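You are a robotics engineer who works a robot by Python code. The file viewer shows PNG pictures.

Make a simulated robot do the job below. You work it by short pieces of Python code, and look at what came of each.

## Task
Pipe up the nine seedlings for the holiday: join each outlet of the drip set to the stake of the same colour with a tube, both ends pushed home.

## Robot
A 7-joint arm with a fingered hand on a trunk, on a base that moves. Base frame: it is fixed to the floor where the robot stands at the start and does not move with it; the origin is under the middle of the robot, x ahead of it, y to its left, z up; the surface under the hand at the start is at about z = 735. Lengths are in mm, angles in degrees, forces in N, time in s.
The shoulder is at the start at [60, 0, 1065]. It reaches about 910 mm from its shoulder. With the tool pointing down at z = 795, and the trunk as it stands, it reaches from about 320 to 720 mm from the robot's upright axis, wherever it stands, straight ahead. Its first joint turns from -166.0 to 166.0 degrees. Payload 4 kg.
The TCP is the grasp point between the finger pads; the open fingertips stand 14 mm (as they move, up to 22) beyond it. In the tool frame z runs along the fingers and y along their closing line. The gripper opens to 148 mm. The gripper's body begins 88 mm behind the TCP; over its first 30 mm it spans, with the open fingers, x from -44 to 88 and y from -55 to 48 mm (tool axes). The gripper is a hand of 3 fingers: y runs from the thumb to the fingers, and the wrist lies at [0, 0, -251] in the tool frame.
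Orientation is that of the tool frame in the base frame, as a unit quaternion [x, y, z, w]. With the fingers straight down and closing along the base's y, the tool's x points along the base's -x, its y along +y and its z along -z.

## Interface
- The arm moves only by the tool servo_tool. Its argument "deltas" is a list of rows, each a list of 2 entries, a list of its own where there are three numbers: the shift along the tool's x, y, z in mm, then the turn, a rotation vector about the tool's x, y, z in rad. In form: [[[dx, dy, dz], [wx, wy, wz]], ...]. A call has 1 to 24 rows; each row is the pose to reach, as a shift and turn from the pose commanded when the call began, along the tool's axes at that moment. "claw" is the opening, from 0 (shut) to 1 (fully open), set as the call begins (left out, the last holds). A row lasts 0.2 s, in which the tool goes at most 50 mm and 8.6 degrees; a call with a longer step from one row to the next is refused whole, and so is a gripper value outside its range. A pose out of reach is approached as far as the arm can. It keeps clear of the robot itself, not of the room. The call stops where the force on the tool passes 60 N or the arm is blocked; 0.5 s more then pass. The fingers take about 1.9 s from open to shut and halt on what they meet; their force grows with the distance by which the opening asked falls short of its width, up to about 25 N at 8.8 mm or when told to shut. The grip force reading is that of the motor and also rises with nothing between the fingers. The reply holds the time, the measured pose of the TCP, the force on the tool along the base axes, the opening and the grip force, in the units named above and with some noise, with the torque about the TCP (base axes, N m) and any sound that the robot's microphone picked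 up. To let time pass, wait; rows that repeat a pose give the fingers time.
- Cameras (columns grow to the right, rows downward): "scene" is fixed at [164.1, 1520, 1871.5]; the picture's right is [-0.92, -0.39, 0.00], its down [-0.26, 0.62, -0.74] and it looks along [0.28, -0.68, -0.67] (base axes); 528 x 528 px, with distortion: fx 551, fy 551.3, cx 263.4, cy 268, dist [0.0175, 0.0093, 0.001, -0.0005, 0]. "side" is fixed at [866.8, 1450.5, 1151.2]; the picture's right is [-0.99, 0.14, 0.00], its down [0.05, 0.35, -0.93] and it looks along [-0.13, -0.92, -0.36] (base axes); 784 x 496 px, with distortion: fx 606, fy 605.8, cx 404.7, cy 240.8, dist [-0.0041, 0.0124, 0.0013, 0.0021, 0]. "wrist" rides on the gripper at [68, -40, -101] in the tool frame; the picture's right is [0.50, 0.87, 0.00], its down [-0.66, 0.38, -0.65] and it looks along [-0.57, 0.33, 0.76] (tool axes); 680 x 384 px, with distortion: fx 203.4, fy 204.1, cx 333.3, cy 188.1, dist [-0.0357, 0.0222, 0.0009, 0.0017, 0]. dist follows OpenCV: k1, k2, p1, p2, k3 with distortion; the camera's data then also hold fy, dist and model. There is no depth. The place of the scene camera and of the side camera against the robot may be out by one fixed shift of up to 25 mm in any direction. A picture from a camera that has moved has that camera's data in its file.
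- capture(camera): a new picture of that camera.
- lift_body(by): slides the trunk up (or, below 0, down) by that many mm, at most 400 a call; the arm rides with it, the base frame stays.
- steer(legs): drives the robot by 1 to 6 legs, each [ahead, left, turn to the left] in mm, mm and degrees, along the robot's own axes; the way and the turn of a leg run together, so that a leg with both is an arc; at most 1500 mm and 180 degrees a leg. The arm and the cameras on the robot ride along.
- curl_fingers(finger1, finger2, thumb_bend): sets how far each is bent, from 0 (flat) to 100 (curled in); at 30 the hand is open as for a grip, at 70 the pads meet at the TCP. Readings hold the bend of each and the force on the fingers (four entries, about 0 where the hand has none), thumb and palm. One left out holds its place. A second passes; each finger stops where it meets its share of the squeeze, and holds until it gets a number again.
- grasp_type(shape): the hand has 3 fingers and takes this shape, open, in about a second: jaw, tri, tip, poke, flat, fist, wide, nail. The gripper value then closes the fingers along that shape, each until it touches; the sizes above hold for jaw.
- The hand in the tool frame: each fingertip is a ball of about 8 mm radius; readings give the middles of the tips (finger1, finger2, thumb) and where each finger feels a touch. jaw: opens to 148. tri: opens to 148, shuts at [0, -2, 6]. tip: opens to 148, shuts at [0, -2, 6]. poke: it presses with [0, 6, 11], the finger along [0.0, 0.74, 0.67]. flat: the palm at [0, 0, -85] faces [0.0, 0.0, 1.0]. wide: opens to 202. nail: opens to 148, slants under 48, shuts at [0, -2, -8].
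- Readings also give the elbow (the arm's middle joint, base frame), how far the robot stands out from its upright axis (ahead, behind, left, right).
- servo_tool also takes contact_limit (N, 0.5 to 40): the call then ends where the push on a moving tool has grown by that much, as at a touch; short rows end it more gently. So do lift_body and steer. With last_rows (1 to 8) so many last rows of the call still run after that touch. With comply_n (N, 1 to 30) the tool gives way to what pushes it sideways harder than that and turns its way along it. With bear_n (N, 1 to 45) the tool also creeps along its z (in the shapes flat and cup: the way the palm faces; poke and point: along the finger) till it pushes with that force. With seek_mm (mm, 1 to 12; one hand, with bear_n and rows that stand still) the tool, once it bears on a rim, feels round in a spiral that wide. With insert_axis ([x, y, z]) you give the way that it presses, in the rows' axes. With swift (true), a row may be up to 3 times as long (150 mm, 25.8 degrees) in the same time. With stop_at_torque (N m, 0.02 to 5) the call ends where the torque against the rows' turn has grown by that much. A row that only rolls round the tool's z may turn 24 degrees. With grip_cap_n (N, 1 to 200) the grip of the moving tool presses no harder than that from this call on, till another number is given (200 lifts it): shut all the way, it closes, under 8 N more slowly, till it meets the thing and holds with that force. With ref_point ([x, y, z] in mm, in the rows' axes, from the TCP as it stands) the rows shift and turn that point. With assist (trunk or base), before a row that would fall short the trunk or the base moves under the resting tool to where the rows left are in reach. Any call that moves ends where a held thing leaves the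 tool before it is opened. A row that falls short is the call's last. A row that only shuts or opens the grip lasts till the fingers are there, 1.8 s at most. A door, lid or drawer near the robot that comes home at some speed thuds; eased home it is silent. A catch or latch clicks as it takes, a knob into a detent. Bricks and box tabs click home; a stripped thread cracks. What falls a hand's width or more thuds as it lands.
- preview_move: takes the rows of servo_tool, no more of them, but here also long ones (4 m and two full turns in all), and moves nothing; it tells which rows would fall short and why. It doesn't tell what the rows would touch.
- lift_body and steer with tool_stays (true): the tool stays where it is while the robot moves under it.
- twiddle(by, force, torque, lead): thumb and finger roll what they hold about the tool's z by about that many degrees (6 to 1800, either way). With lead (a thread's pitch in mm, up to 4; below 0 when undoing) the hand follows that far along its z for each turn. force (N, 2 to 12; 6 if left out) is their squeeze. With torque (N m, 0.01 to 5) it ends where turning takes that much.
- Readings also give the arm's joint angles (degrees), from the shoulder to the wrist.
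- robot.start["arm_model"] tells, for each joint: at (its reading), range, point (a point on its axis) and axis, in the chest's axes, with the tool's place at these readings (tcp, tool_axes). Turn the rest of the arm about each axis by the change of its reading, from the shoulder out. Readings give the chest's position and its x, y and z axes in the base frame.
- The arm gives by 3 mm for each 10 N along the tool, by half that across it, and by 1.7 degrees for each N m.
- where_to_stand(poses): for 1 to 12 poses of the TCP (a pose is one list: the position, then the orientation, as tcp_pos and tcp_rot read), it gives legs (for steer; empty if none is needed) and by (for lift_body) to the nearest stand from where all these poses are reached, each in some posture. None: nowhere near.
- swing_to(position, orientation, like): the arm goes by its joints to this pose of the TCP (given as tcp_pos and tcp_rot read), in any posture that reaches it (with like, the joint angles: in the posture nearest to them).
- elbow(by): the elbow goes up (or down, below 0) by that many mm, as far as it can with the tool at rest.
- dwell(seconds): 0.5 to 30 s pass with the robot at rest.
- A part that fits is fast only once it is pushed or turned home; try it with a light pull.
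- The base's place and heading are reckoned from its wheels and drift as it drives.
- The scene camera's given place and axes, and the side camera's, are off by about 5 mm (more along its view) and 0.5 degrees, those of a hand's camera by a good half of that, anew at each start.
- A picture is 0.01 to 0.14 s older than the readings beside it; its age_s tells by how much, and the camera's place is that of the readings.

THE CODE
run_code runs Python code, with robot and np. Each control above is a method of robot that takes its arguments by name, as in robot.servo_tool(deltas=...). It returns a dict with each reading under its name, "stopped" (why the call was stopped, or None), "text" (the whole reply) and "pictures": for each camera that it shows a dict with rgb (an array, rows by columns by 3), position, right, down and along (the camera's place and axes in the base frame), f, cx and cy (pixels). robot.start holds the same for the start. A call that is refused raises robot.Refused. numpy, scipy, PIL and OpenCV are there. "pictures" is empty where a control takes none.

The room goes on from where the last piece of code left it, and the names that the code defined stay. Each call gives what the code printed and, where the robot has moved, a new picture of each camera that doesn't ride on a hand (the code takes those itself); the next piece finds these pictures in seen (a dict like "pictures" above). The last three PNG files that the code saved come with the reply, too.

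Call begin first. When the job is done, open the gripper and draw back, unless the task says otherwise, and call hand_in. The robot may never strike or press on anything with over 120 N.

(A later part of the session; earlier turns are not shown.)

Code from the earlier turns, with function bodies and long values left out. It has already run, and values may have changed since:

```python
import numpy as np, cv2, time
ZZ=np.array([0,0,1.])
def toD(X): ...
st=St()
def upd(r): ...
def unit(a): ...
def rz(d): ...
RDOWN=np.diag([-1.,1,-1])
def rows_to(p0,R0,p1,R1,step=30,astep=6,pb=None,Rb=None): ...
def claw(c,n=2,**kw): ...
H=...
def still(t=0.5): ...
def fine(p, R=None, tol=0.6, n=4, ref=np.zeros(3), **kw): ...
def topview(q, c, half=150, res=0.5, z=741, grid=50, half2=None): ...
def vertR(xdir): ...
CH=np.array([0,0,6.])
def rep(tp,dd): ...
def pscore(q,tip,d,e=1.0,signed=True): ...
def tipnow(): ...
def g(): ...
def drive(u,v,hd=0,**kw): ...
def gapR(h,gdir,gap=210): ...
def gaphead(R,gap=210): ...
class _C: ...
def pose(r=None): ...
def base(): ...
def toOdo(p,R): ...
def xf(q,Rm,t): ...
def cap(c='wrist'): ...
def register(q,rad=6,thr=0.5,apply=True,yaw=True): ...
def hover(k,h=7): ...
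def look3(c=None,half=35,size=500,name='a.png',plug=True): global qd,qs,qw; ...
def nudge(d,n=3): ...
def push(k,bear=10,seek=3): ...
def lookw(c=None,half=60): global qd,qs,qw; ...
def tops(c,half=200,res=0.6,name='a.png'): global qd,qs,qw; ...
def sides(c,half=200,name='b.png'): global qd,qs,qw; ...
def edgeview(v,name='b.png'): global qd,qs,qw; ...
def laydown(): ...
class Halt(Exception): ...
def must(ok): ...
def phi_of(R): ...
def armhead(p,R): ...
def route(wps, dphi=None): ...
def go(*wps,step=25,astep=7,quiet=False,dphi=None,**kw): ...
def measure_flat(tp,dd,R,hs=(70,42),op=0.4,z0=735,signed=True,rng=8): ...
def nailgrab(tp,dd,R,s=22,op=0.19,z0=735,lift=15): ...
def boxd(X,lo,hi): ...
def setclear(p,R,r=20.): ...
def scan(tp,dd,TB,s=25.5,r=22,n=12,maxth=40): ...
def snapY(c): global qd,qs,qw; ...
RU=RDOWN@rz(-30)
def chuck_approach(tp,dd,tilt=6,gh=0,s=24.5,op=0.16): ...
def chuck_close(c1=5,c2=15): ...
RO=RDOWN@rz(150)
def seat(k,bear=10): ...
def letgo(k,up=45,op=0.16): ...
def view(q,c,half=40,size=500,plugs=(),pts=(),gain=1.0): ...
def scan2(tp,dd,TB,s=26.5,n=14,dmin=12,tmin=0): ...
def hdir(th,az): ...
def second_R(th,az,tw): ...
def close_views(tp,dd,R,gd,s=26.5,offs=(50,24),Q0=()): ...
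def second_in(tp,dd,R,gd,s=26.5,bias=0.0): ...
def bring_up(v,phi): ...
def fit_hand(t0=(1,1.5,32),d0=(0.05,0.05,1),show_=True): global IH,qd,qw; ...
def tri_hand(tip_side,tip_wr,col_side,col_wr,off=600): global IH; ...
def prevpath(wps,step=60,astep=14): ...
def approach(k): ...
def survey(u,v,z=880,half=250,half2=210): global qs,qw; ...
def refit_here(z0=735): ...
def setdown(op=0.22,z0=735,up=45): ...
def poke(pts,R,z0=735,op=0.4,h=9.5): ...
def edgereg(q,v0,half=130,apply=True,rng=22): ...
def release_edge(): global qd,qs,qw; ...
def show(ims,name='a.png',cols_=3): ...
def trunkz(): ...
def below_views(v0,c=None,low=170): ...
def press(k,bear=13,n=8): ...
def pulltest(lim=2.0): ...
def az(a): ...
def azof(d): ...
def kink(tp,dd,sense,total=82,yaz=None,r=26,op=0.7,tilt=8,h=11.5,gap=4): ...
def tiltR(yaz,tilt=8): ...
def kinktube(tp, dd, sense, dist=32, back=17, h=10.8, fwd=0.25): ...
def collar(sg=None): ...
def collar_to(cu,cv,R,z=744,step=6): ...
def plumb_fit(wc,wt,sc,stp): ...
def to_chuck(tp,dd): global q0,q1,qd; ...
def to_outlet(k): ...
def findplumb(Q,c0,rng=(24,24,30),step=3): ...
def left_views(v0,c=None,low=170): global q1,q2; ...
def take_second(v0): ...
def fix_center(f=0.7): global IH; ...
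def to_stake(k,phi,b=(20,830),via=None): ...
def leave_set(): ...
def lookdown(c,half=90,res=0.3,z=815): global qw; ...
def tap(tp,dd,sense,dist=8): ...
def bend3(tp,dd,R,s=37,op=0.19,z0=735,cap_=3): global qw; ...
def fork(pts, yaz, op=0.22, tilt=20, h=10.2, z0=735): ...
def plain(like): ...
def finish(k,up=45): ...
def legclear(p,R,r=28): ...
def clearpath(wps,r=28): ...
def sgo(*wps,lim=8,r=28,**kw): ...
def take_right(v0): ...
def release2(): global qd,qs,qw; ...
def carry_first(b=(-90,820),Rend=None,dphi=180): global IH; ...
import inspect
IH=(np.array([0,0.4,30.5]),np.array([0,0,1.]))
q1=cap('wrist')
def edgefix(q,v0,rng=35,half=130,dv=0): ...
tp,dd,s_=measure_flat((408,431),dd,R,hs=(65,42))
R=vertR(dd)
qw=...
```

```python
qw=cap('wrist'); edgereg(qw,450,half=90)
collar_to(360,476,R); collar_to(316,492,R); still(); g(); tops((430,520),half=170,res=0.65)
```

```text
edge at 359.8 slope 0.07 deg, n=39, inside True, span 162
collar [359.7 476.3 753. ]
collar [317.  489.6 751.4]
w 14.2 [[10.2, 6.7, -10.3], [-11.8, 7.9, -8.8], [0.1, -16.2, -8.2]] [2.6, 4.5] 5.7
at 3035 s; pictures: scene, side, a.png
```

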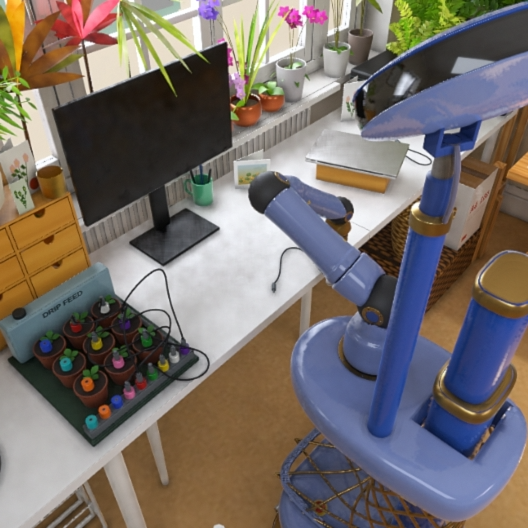

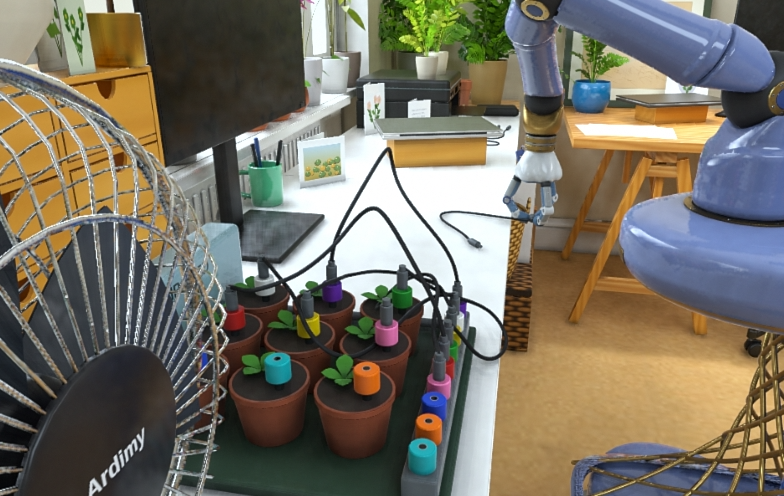

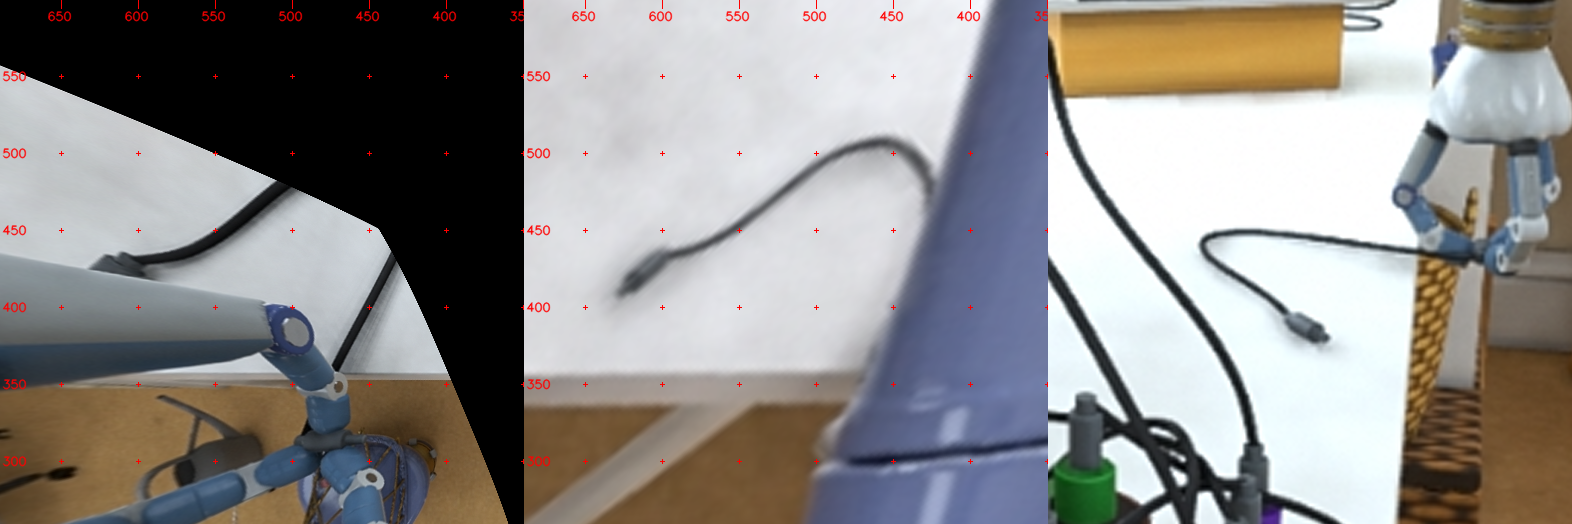

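```python
collar_to(316,472,R); collar_to(321,474,R,z=739,step=3); still(); g(); release2()
```

```text
collar [317.4 472.4 751.7]
collar [318.5 476.1 746.5]
w 14.2 [[10.2, 6.7, -10.3], [-11.1, 7.8, -8.8], [0.1, -16.2, -8.2]] [2.6, 4.5] 5.5
at 3043 s; pictures: scene, side, b.png
```

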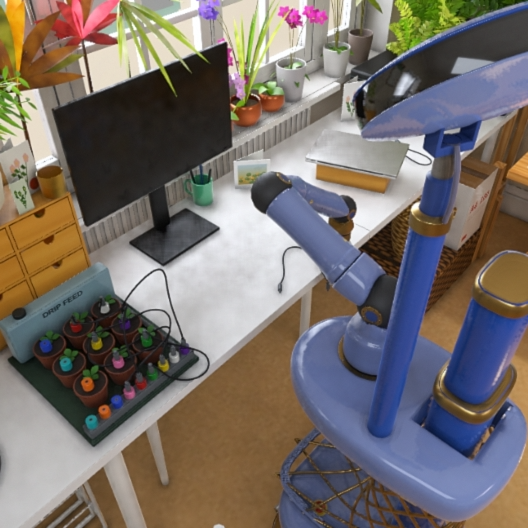

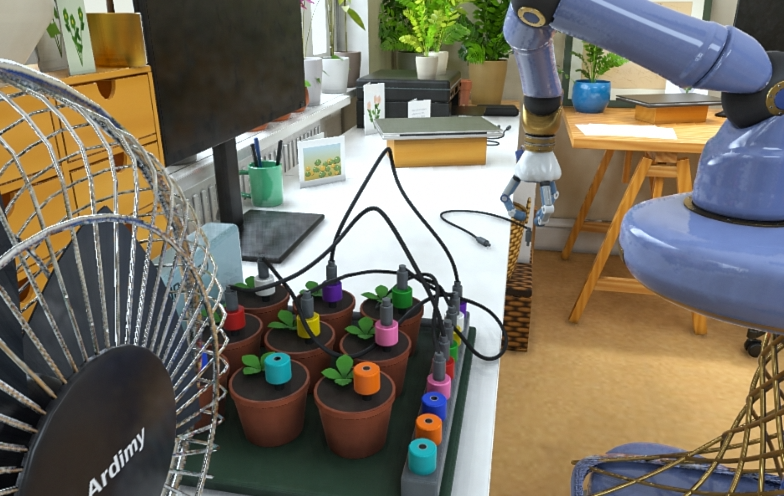

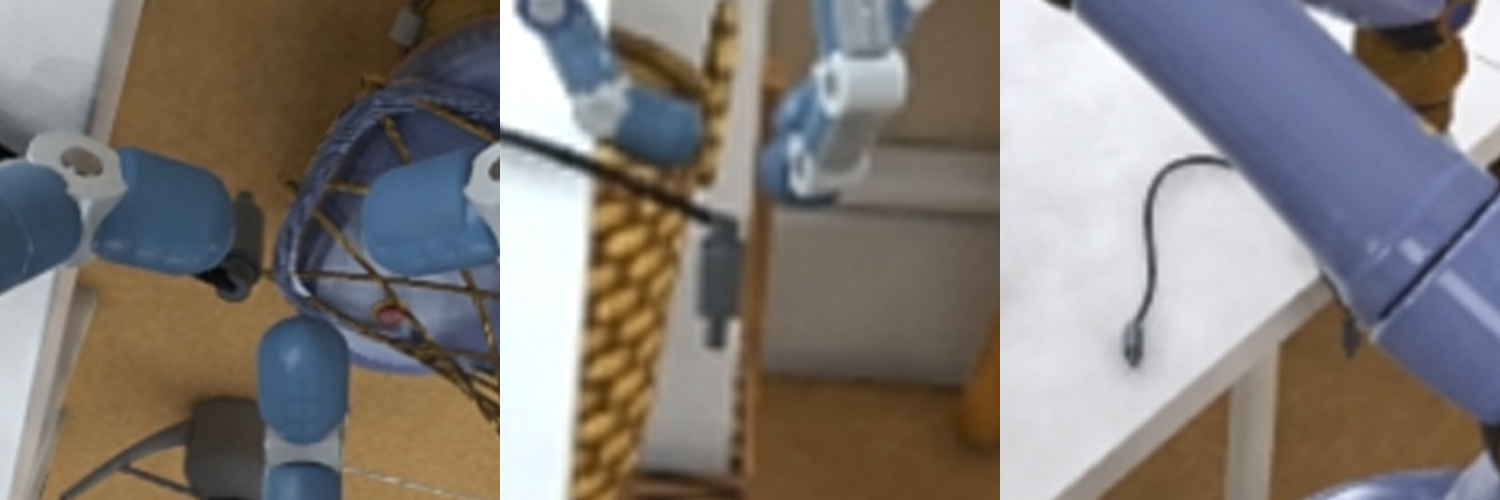

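```python
tp,dd=plumb_fit((233,287),(245,195),(722,217),(714,347)); print(tp,phi_of(RU)); tp,dd=to_chuck(tp,dd); print(st.r['joint angles'],toD(st.r['elbow']))
```

```text
[323.8 479.1 730.8] [323.5 479.8 692. ] [array([-4. , -1.5]), array([ 1.6, -0.1])] [array([-3. , -1.2]), array([ 1.4, -0.1])] 38.83571786482633
[323.6 479.4 692.1] -29.999999999999996
t 3051.7 p [317.  479.9 796.1] F [ 0.7 -1.  -0.1] w 45.7 0.1 J [-17, 64, -74, 122, 74, 64, 142] []
[321.7 481.1 692.2] [ 0.  0. -1.] 1.0306661369629113
[-16.7, 63.7, -74.5, 121.5, 73.8, 64.0, 142.1] [ 314.1  774.9 1178.7]
at 3052 s; pictures: scene, side, a.png
```

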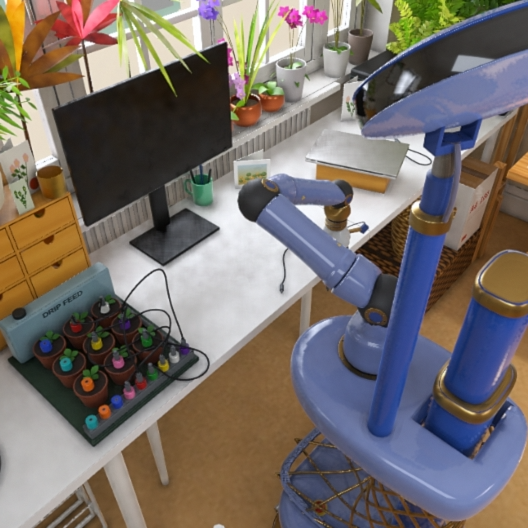

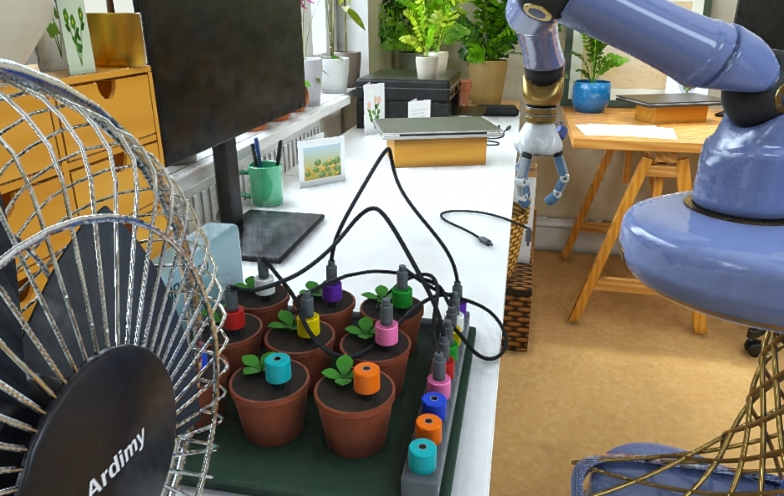

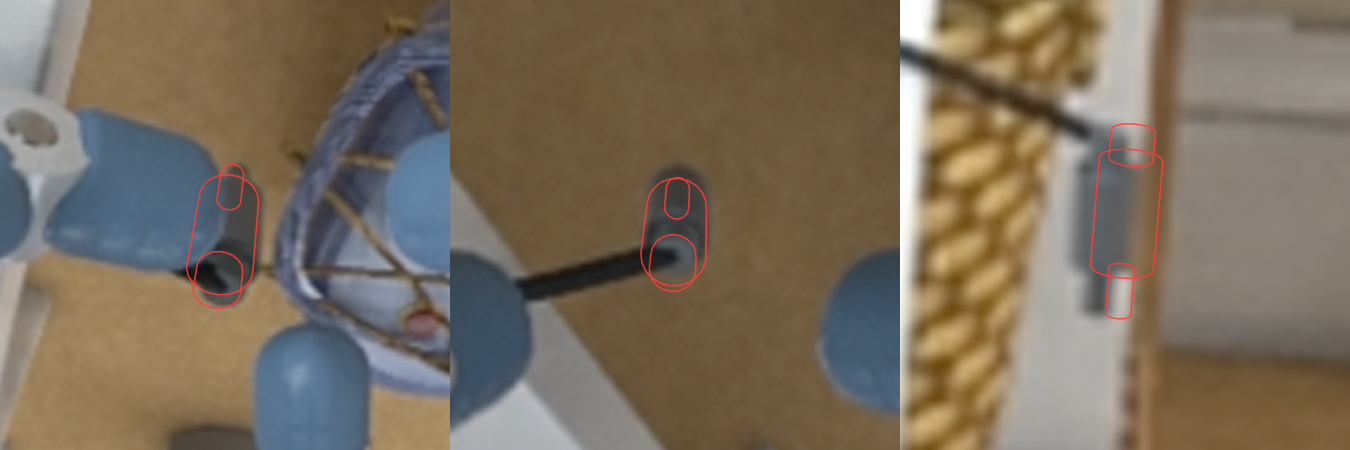

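```python
def refit_z(q,tp,rng=5):
    best=max(((pscore(q,tp+np.array([x,y,0]),-ZZ,1.0,False),x,y) for x in np.arange(-rng,rng+.1,0.5) for y in np.arange(-rng,rng+.1,0.5)))
    print('refit',np.round(best,2)); return tp+np.array([best[1],best[2],0])
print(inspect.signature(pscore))
tp=refit_z(q1,tp); print(tp)
c=tp+ZZ*26; h=np.array([-np.sin(np.radians(9)),0,np.cos(np.radians(9))]); R,gd=gapR(h,az(-8),210)
go((c-R@CH+ZZ*40,R),step=12,quiet=True); still(0.7); q2=cap('wrist'); t2=refit_z(q2,tp); print(t2,st.r['joint angles'])
show([view(q1,tp+ZZ*19,40,500,plugs=[(tp,-ZZ)],gain=1.5),view(q2,t2+ZZ*19,40,500,plugs=[(t2,-ZZ)],gain=1.5)],'a.png')
```

```text
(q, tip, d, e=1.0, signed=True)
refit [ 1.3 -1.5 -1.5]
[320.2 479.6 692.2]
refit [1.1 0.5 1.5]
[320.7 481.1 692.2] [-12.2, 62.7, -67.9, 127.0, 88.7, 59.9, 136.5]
at 3054 s; pictures: scene, side, a.png
```

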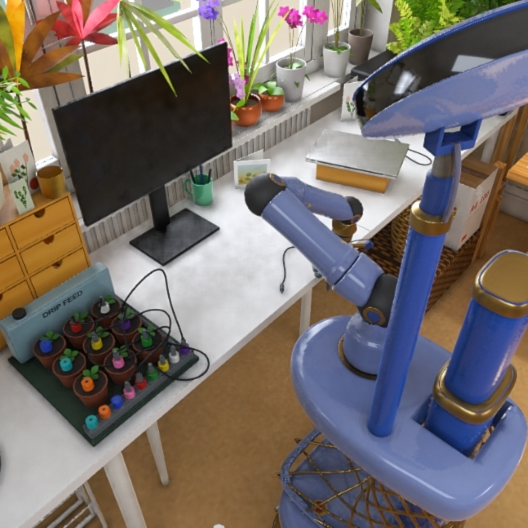

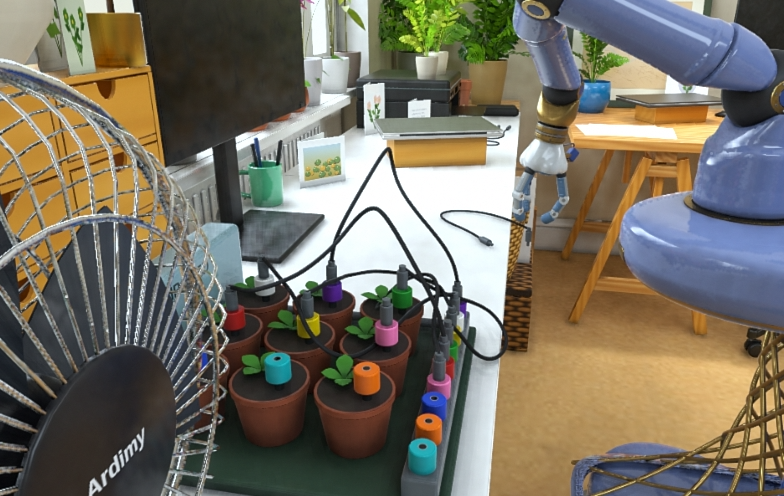

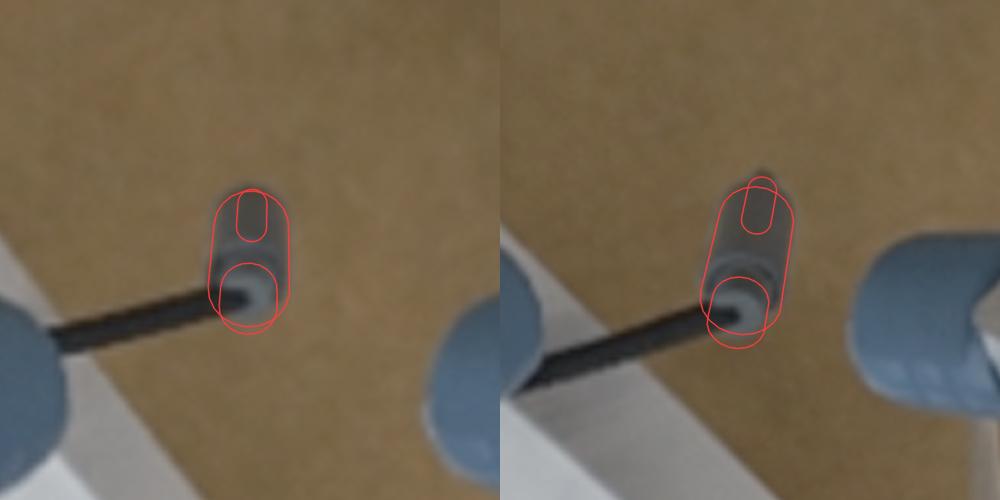

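```python
tp=np.array([320.3,480.3,692.2]); dd=-ZZ*1.0
R=chuck_approach(tp,dd,tilt=9,gh=-8,s=26.5,op=0.15); still(0.6); qw=cap('wrist'); qd=cap('side'); rep(tp,dd)
show([view(qw,tp+ZZ*19,40,500,plugs=[(tp,dd)],gain=1.5),view(qd,tp+ZZ*19,45,500,plugs=[(tp,dd)])],'a.png')
```

```text
err [ 0.7 -0.5 -0.4]
tip in tool [ 3.7  0.5 32.6] dir [0.15, 0.05, 0.99] theta 9 axis at z=6: [-0.4 -0.8  6. ] s=27.0
at 3062 s; pictures: scene, side, a.png
```

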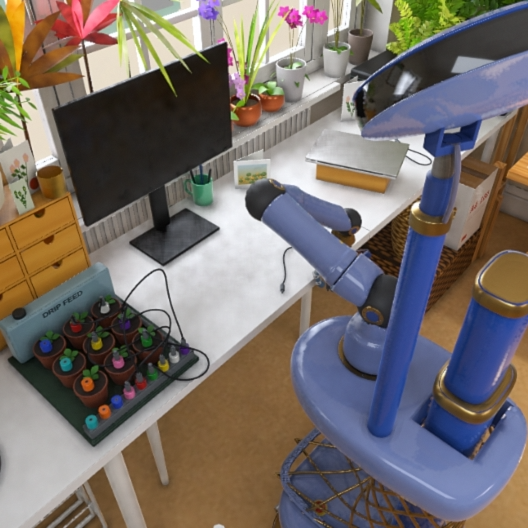

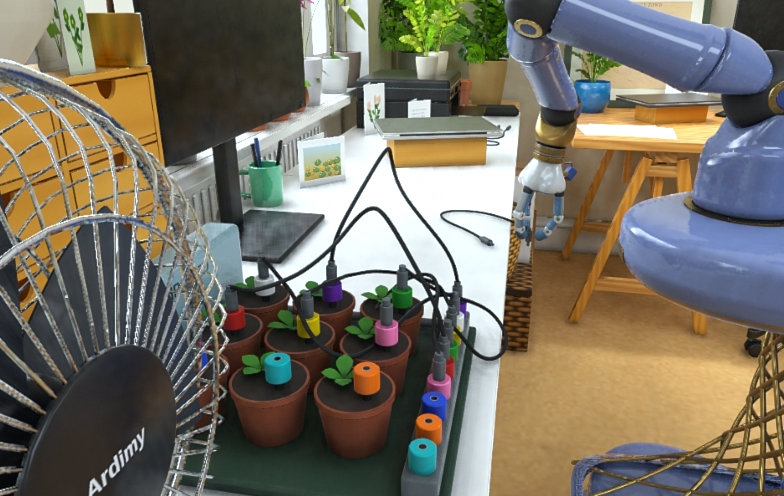

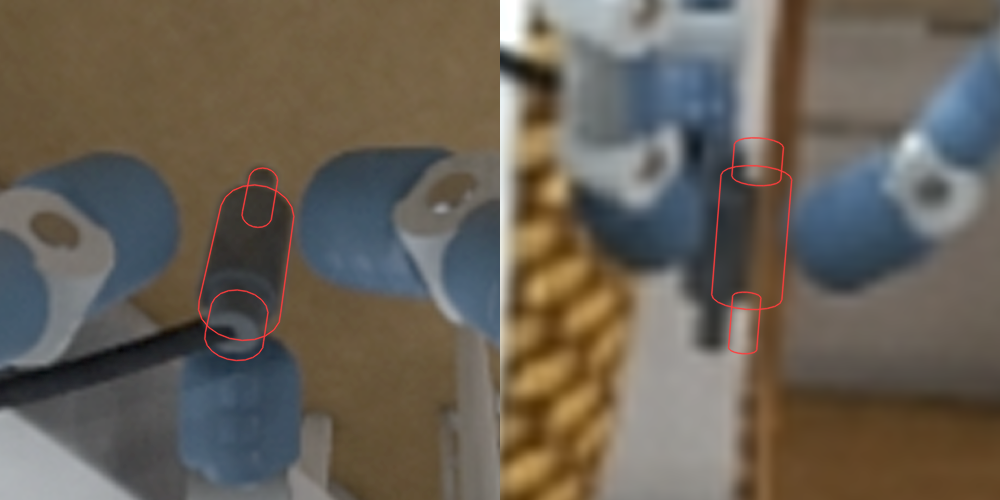

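```python
chuck_close()
def carry_first(b=(-90,820),Rend=None,dphi=180):
    global IH
    Rend=RO if Rend is None else Rend
    IH=(np.array([0,0,30.5]),np.array([0,0,1.]))
    p,R=pose(); go((p+ZZ*40,R),step=8,quiet=True); g()
    if st.r['gripper_width']<6: raise Halt('lost')
    bu,bv,_=base(); dz=trunkz()-1040
    go(((345,p[1],950),RU),((335,p[1],1165),RU),step=18,quiet=True); g(); print(st.r['joint angles'])
p,R=pose(); carry_first()
```

```text
w 9.7 [[10.4, 5.7, 6.2], [-11.3, 6.3, 5.6], [0.9, -12.0, 6.4]] [4.6, 4.4] 4.4
w 9.8 [[9.9, 5.1, 5.3], [-9.7, 6.0, 4.7], [0.0, -11.2, 5.5]] [12.7, 12.8] 12.6
[[5.6, 4.0, 5.8], [-5.9, 4.3, 5.0], [-0.5, -6.5, 4.6]]
w 9.8 [[9.9, 5.1, 5.3], [-9.7, 6.0, 4.7], [0.0, -11.2, 5.5]] [12.8, 12.8] 12.6
w 9.8 [[10.3, 5.0, 6.1], [-9.7, 6.0, 4.7], [0.0, -11.2, 5.5]] [12.9, 13.0] 12.4
[-21.4, 40.0, -104.0, 80.9, 40.6, 105.6, 166.1]
at 3072 s; pictures: scene, side
```

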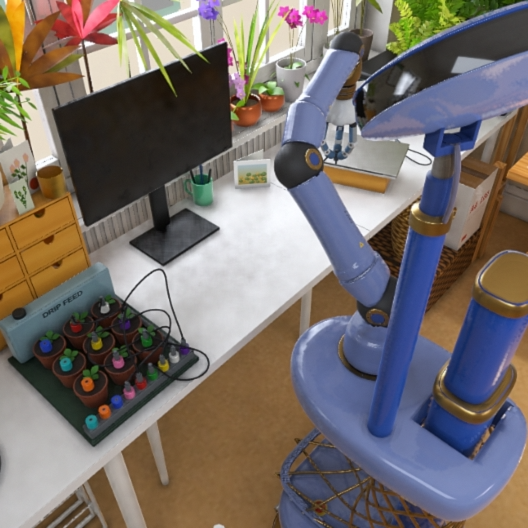

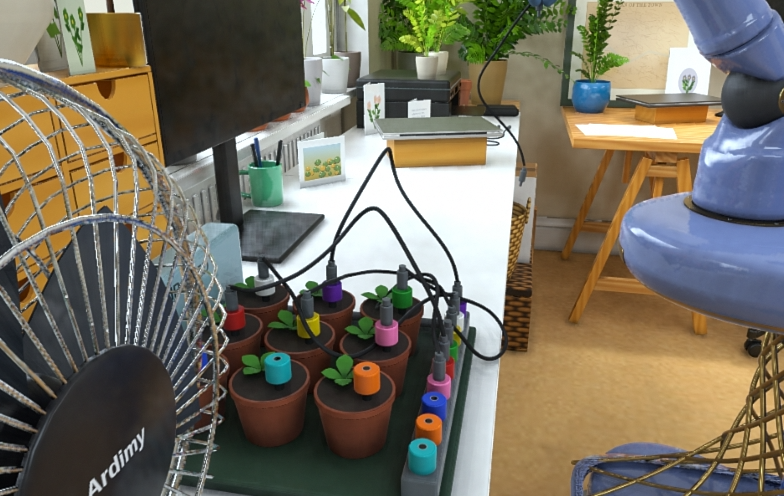

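```python
go(((320,620,1165),RO),dphi=-180,step=15,astep=7,quiet=True); g(); print(st.r['joint angles'])
go(((310,770,1150),RO),step=15,quiet=True)
drive(-90,850); go(((290,920,1100),RO),((290,920,930),RO),step=16); g(); print(toD(st.r['elbow']),trunkz())
fit_hand((0,0,32),(0,0,1))
```

```text
w 9.8 [[10.3, 5.0, 6.1], [-9.7, 6.0, 4.7], [0.0, -11.2, 5.5]] [12.9, 12.9] 12.4
[-89.9, 15.7, -123.7, 96.3, 13.2, 92.3, 24.7]
base [-88.3 845.5  -0.8] t 3086.1 p [ 260.8  891.4 1150.3] F [ 0.1  0.4 -0.5] w 9.8 15.2 J [-100, 33, -124, 102, 27, 97, 34] ['touch: [[6.7, 4.3, 6.1], [-5.9, 3.3, 4.3], [-0.2, -4.7, 4.8]]']
t 3090.1 p [290.2 922.4 931.5] F [-0.1 -0.8 -0.7] w 9.8 15.1 J [-87, 38, -93, 127, 44, 63, 30] ['touch: [[5.2, 2.9, 4.7], [-6.2, 3.7, 4.8], [-0.6, -5.4, 5.4]]']
w 9.8 [[10.3, 5.0, 6.1], [-9.7, 6.0, 4.7], [0.5, -9.8, 5.3]] [13.0, 13.1] 12.1
[  -0.8 1034.2 1305.1] 1038.1
at 3092 s; pictures: scene, side, a.png
```

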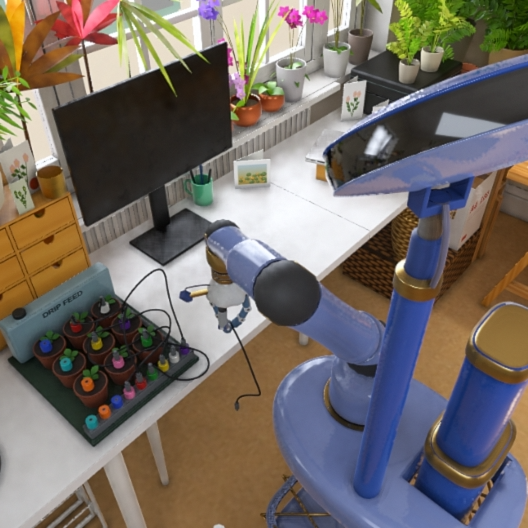

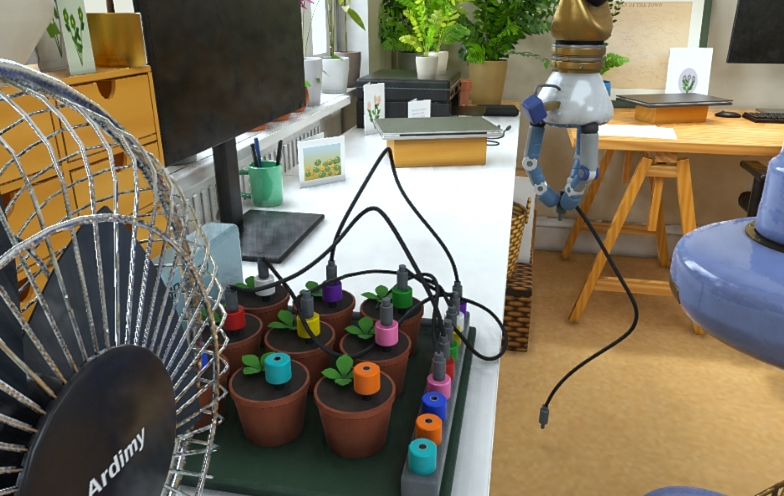

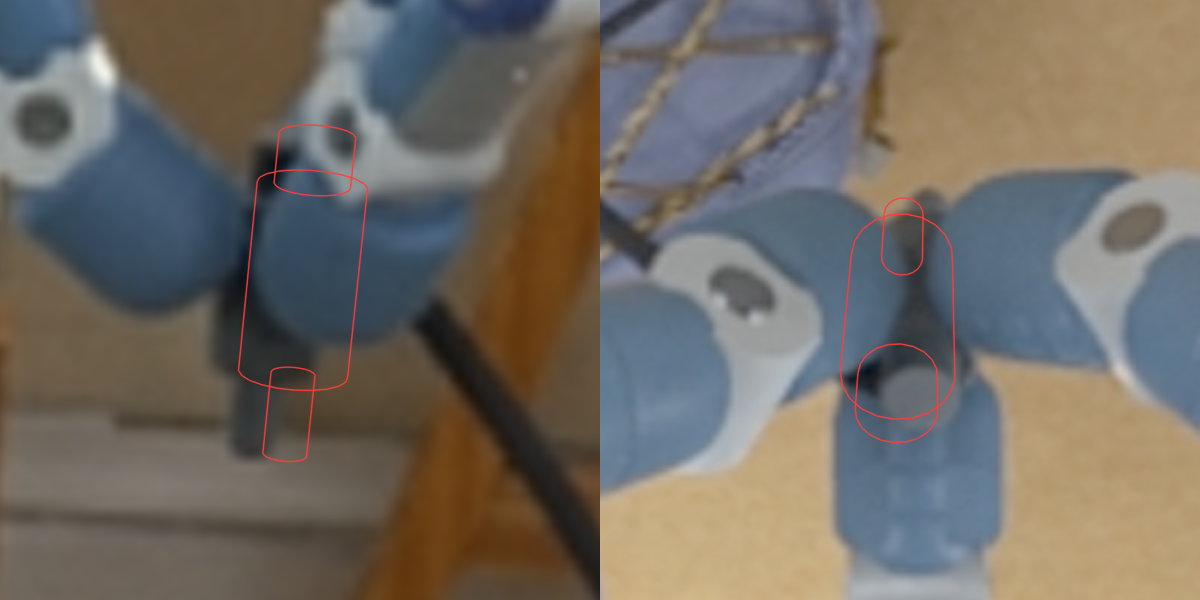

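```python
fit_hand((1.9,1.9,32),(0.02,0.01,1),show_=False); IH=(np.array([1.9,1.9,32.]),unit([0.02,0.01,1]))
k='o_blue'
go(((300,1150,915),RO),((385,1160,895),RO),step=12,quiet=True); still(); q=register(cap('wrist'),rad=16); q=register(cap('wrist'),rad=6); look3(H[k]+ZZ*30,half=60); print(toD(st.r['elbow']))
```

```text
reg [('o_blue', [0.5, -9.0]), ('o_orange', [0.2, -9.8]), ('s_orange', [0.5, -7.8])]
shift [ 0.4 -8.7] yaw 0.14 n 3
reg [('o_blue', [0.2, -0.2]), ('o_orange', [-0.2, -1.0]), ('s_orange', [0.2, 1.0])]
shift [0.1 0.1] yaw 0.15 n 3
[  36.  1113.7 1203. ]
at 3102 s; pictures: scene, side, a.png
```

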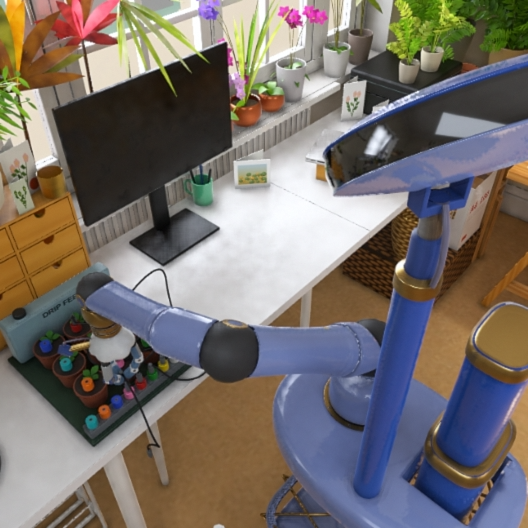

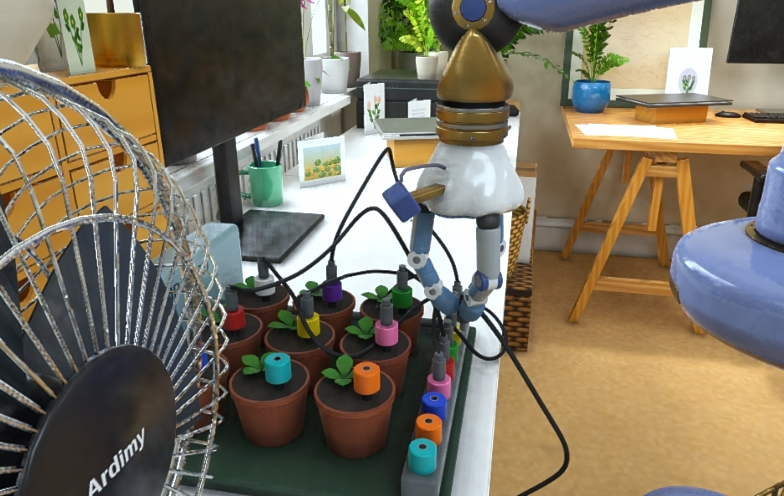

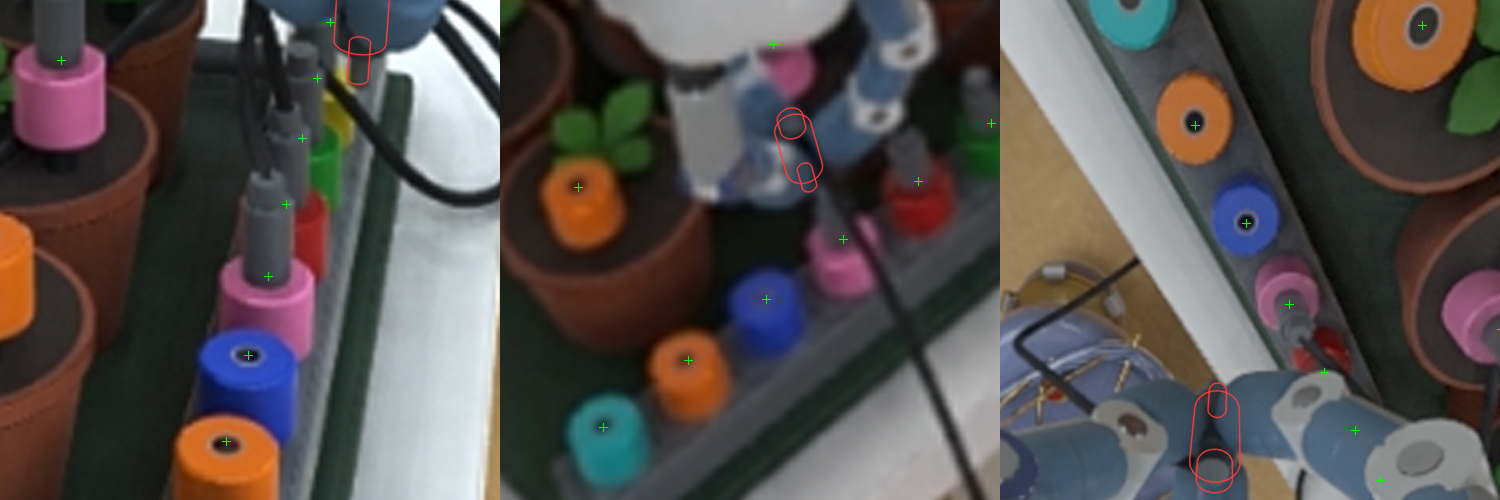

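```python
p,R=pose(); go((H[k]+ZZ*50-R@IH[0],R),step=8,quiet=True); approach(k)
```

```text
reg [('o_blue', [-0.5, 1.2]), ('o_orange', [-0.8, 0.5]), ('o_cyan', [-0.8, 1.5]), ('s_orange', [-0.8, 1.8])]
shift [-0.7  1.3] yaw 0.10 n 4
hover err [-1.1 -0.4 -1.1]
w 9.7 [[10.3, 5.0, 6.1], [-10.8, 5.5, 5.2], [0.5, -9.8, 5.3]] [12.9, 13.1] 12.1
at 3110 s; pictures: scene, side, a.png
```

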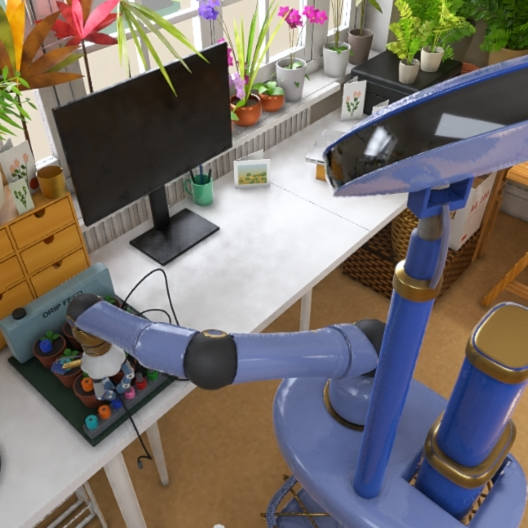

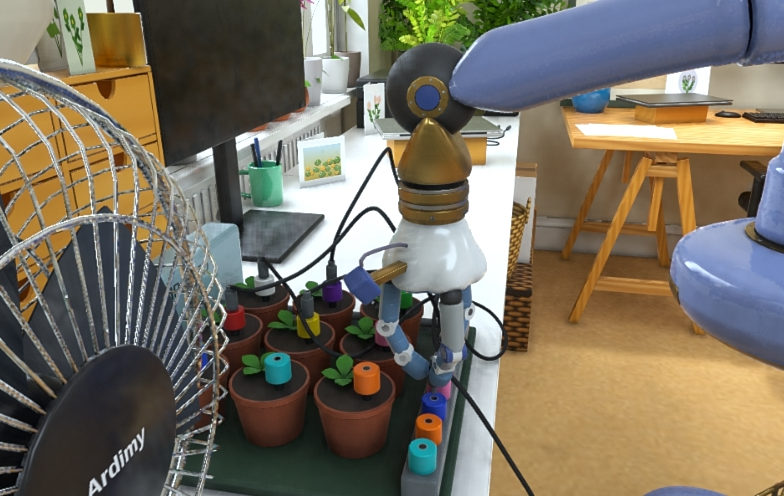

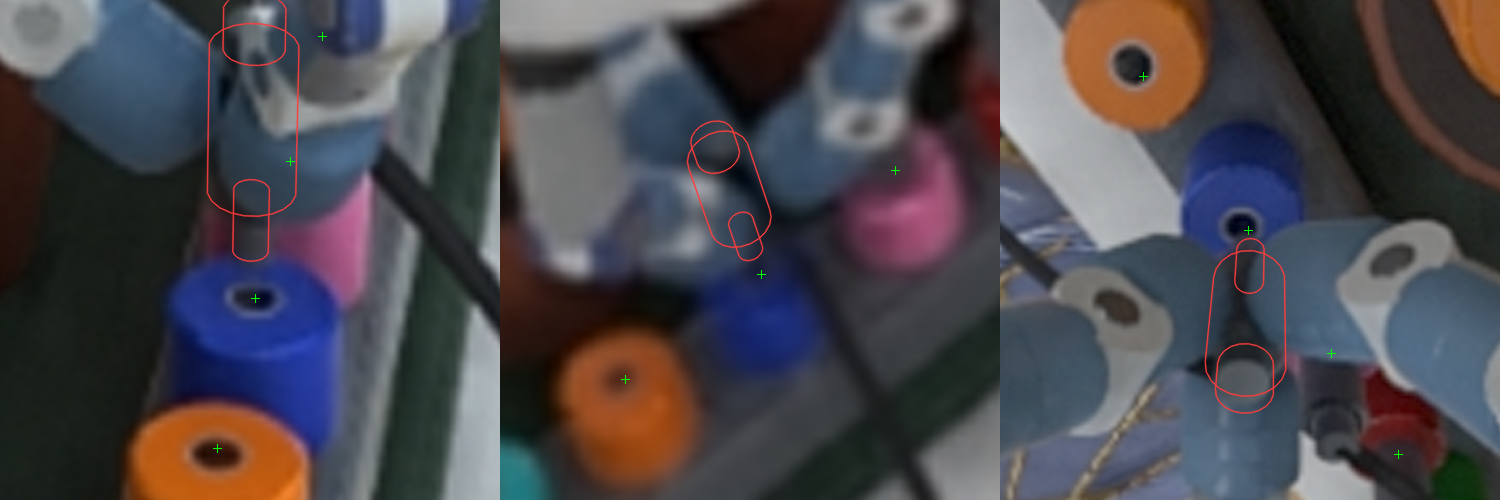

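```python
register(cap('wrist'),rad=4); hover(k,h=4)
def stand(k,depth=6.5,lim=2.0):
    p0,R0=pose(); h=tipnow()[2]-H[k][2]
    r=upd(robot.servo_tool(deltas=rows_to(p0,R0,p0-ZZ*(h+depth),R0,step=0.7)[:24],contact_limit=lim))
    print('tip rel',tipnow()-H[k],r['stopped'],toD(r['contact_force']),r.get('heard')); still(0.6); print(tipnow()-H[k],toD(st.r['mean force'])); g()
stand(k); look3()
```

```text
reg [('o_orange', [0.5, -2.2]), ('o_cyan', [0.5, -1.2]), ('s_orange', [0.2, -1.0])]
shift [ 0.4 -1.4] yaw 0.09 n 3
hover err [-0.5  0.1  0.1]
tip rel [-0.6  0.3  1.7] stopped in row 10: the force on the tool changed by as much as was asked; the commanded pose now lies on the row's line, as far along as the tool got [0.2 0.3 0.6] None
[-0.6  0.3  1.7] [ 0.  -0.2  0.6]
w 9.8 [[10.3, 5.0, 6.1], [-10.8, 5.5, 5.2], [0.5, -9.8, 5.3]] [13.3, 13.3] 12.2
at 3117 s; pictures: scene, side, a.png
```

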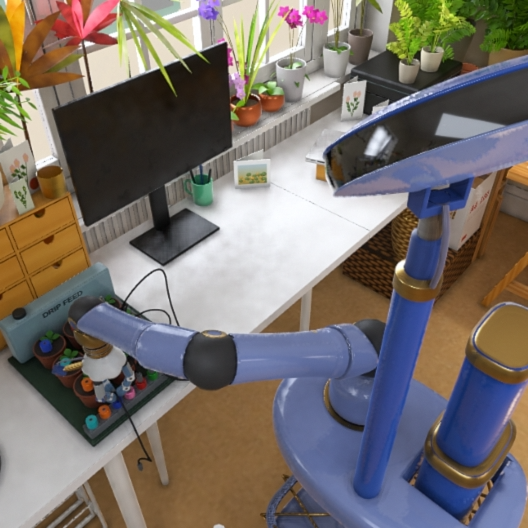

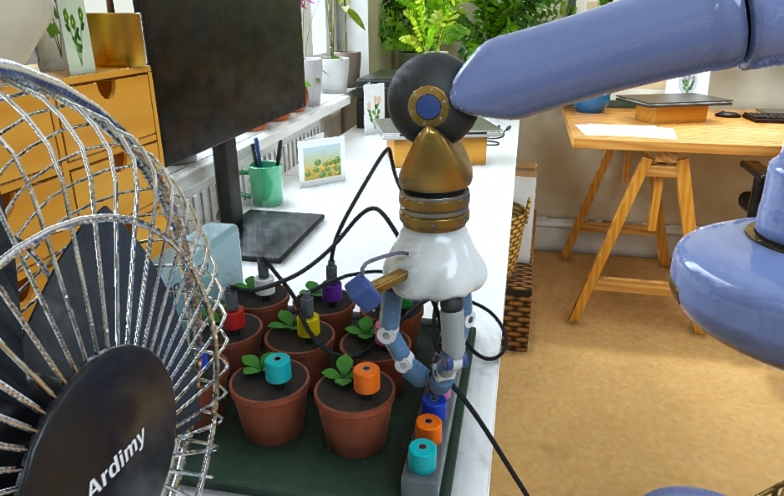

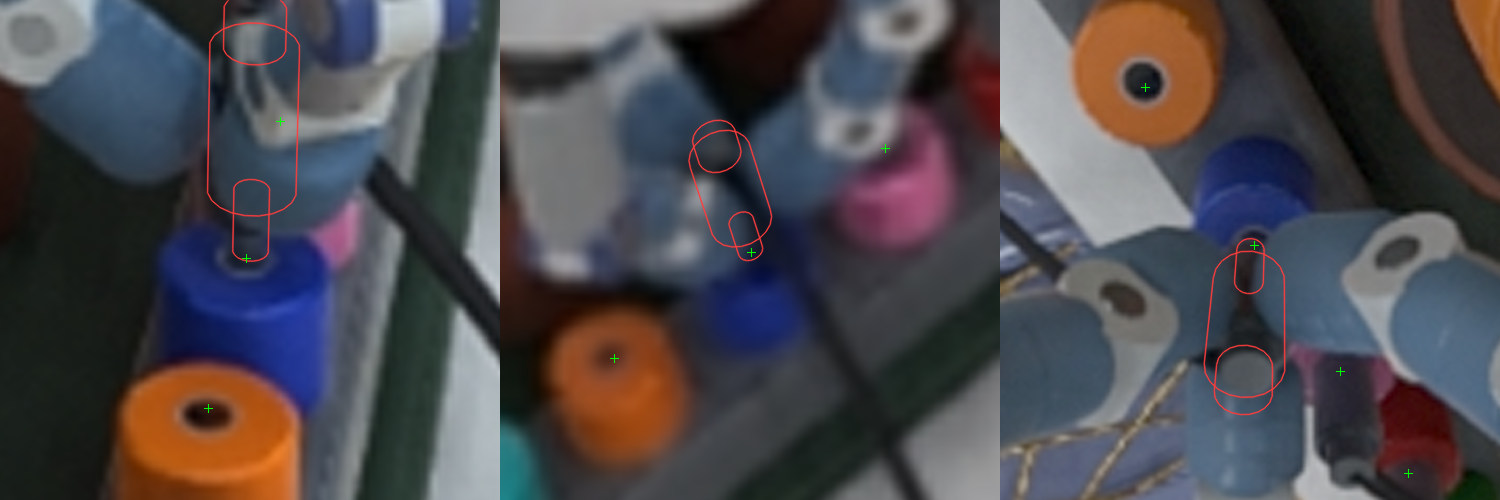

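```python
p,Rs=pose(); print(fine(H[k]+np.array([0.5,0.2,3.2]),Rs,ref=IH[0],tol=0.4,n=5)); stand(k,depth=5.5,lim=3); look3()
```

```text
[-0.2  0.4 -0.4]
tip rel [-1.3  0.8 -0.4] stopped in row 10: the force on the tool changed by as much as was asked; the commanded pose now lies on the row's line, as far along as the tool got [-0.2 -0.2 -0.8] None
[-1.2  0.8 -0.3] [ 0.2 -0.5 -0.9]
w 9.8 [[10.3, 5.0, 6.1], [-10.8, 5.5, 5.2], [0.5, -9.8, 5.3]] [13.8, 13.5] 11.9
at 3124 s; pictures: scene, side, a.png
```

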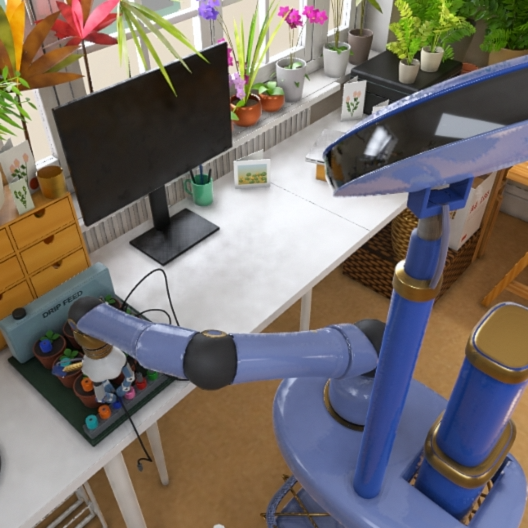

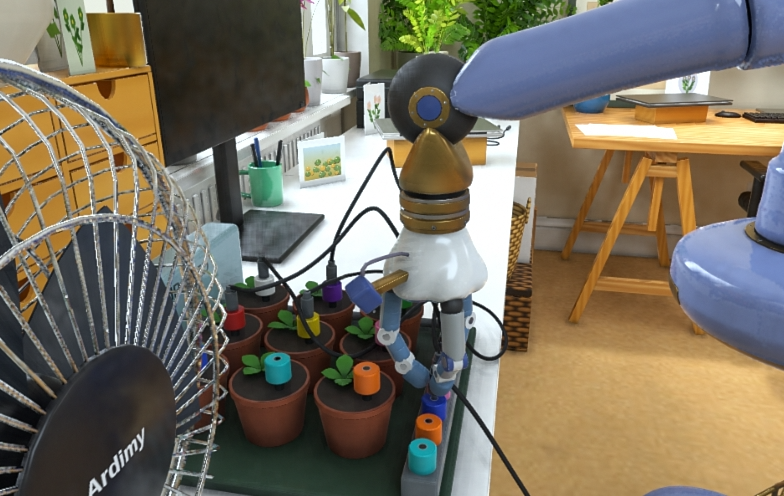

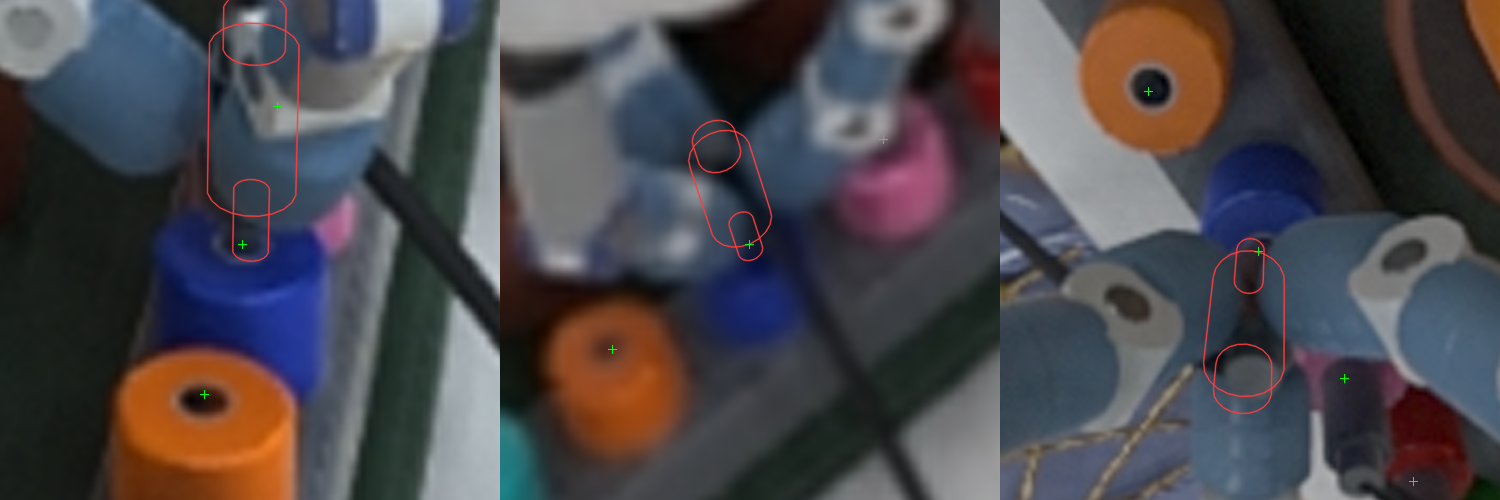

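```python
nudge((1.8,-0.4,0.0)); print(tipnow()-H[k]); stand(k,depth=5.5,lim=3); look3()
```

```text
nudged [ 3.  -1.1 -0.6]
[ 1.8 -0.3 -0.9]
tip rel [ 0.4 -0.1 -1.1] stopped in row 5: the force on the tool changed by as much as was asked; the commanded pose now lies on the row's line, as far along as the tool got [-0.4 -0.9 -0.5] None
[ 0.4 -0.1 -1.1] [-0.3 -0.  -0.6]
w 9.8 [[10.3, 5.0, 6.1], [-10.8, 5.5, 5.2], [0.5, -9.8, 5.3]] [13.4, 13.5] 12.6
at 3128 s; pictures: scene, side, a.png
```

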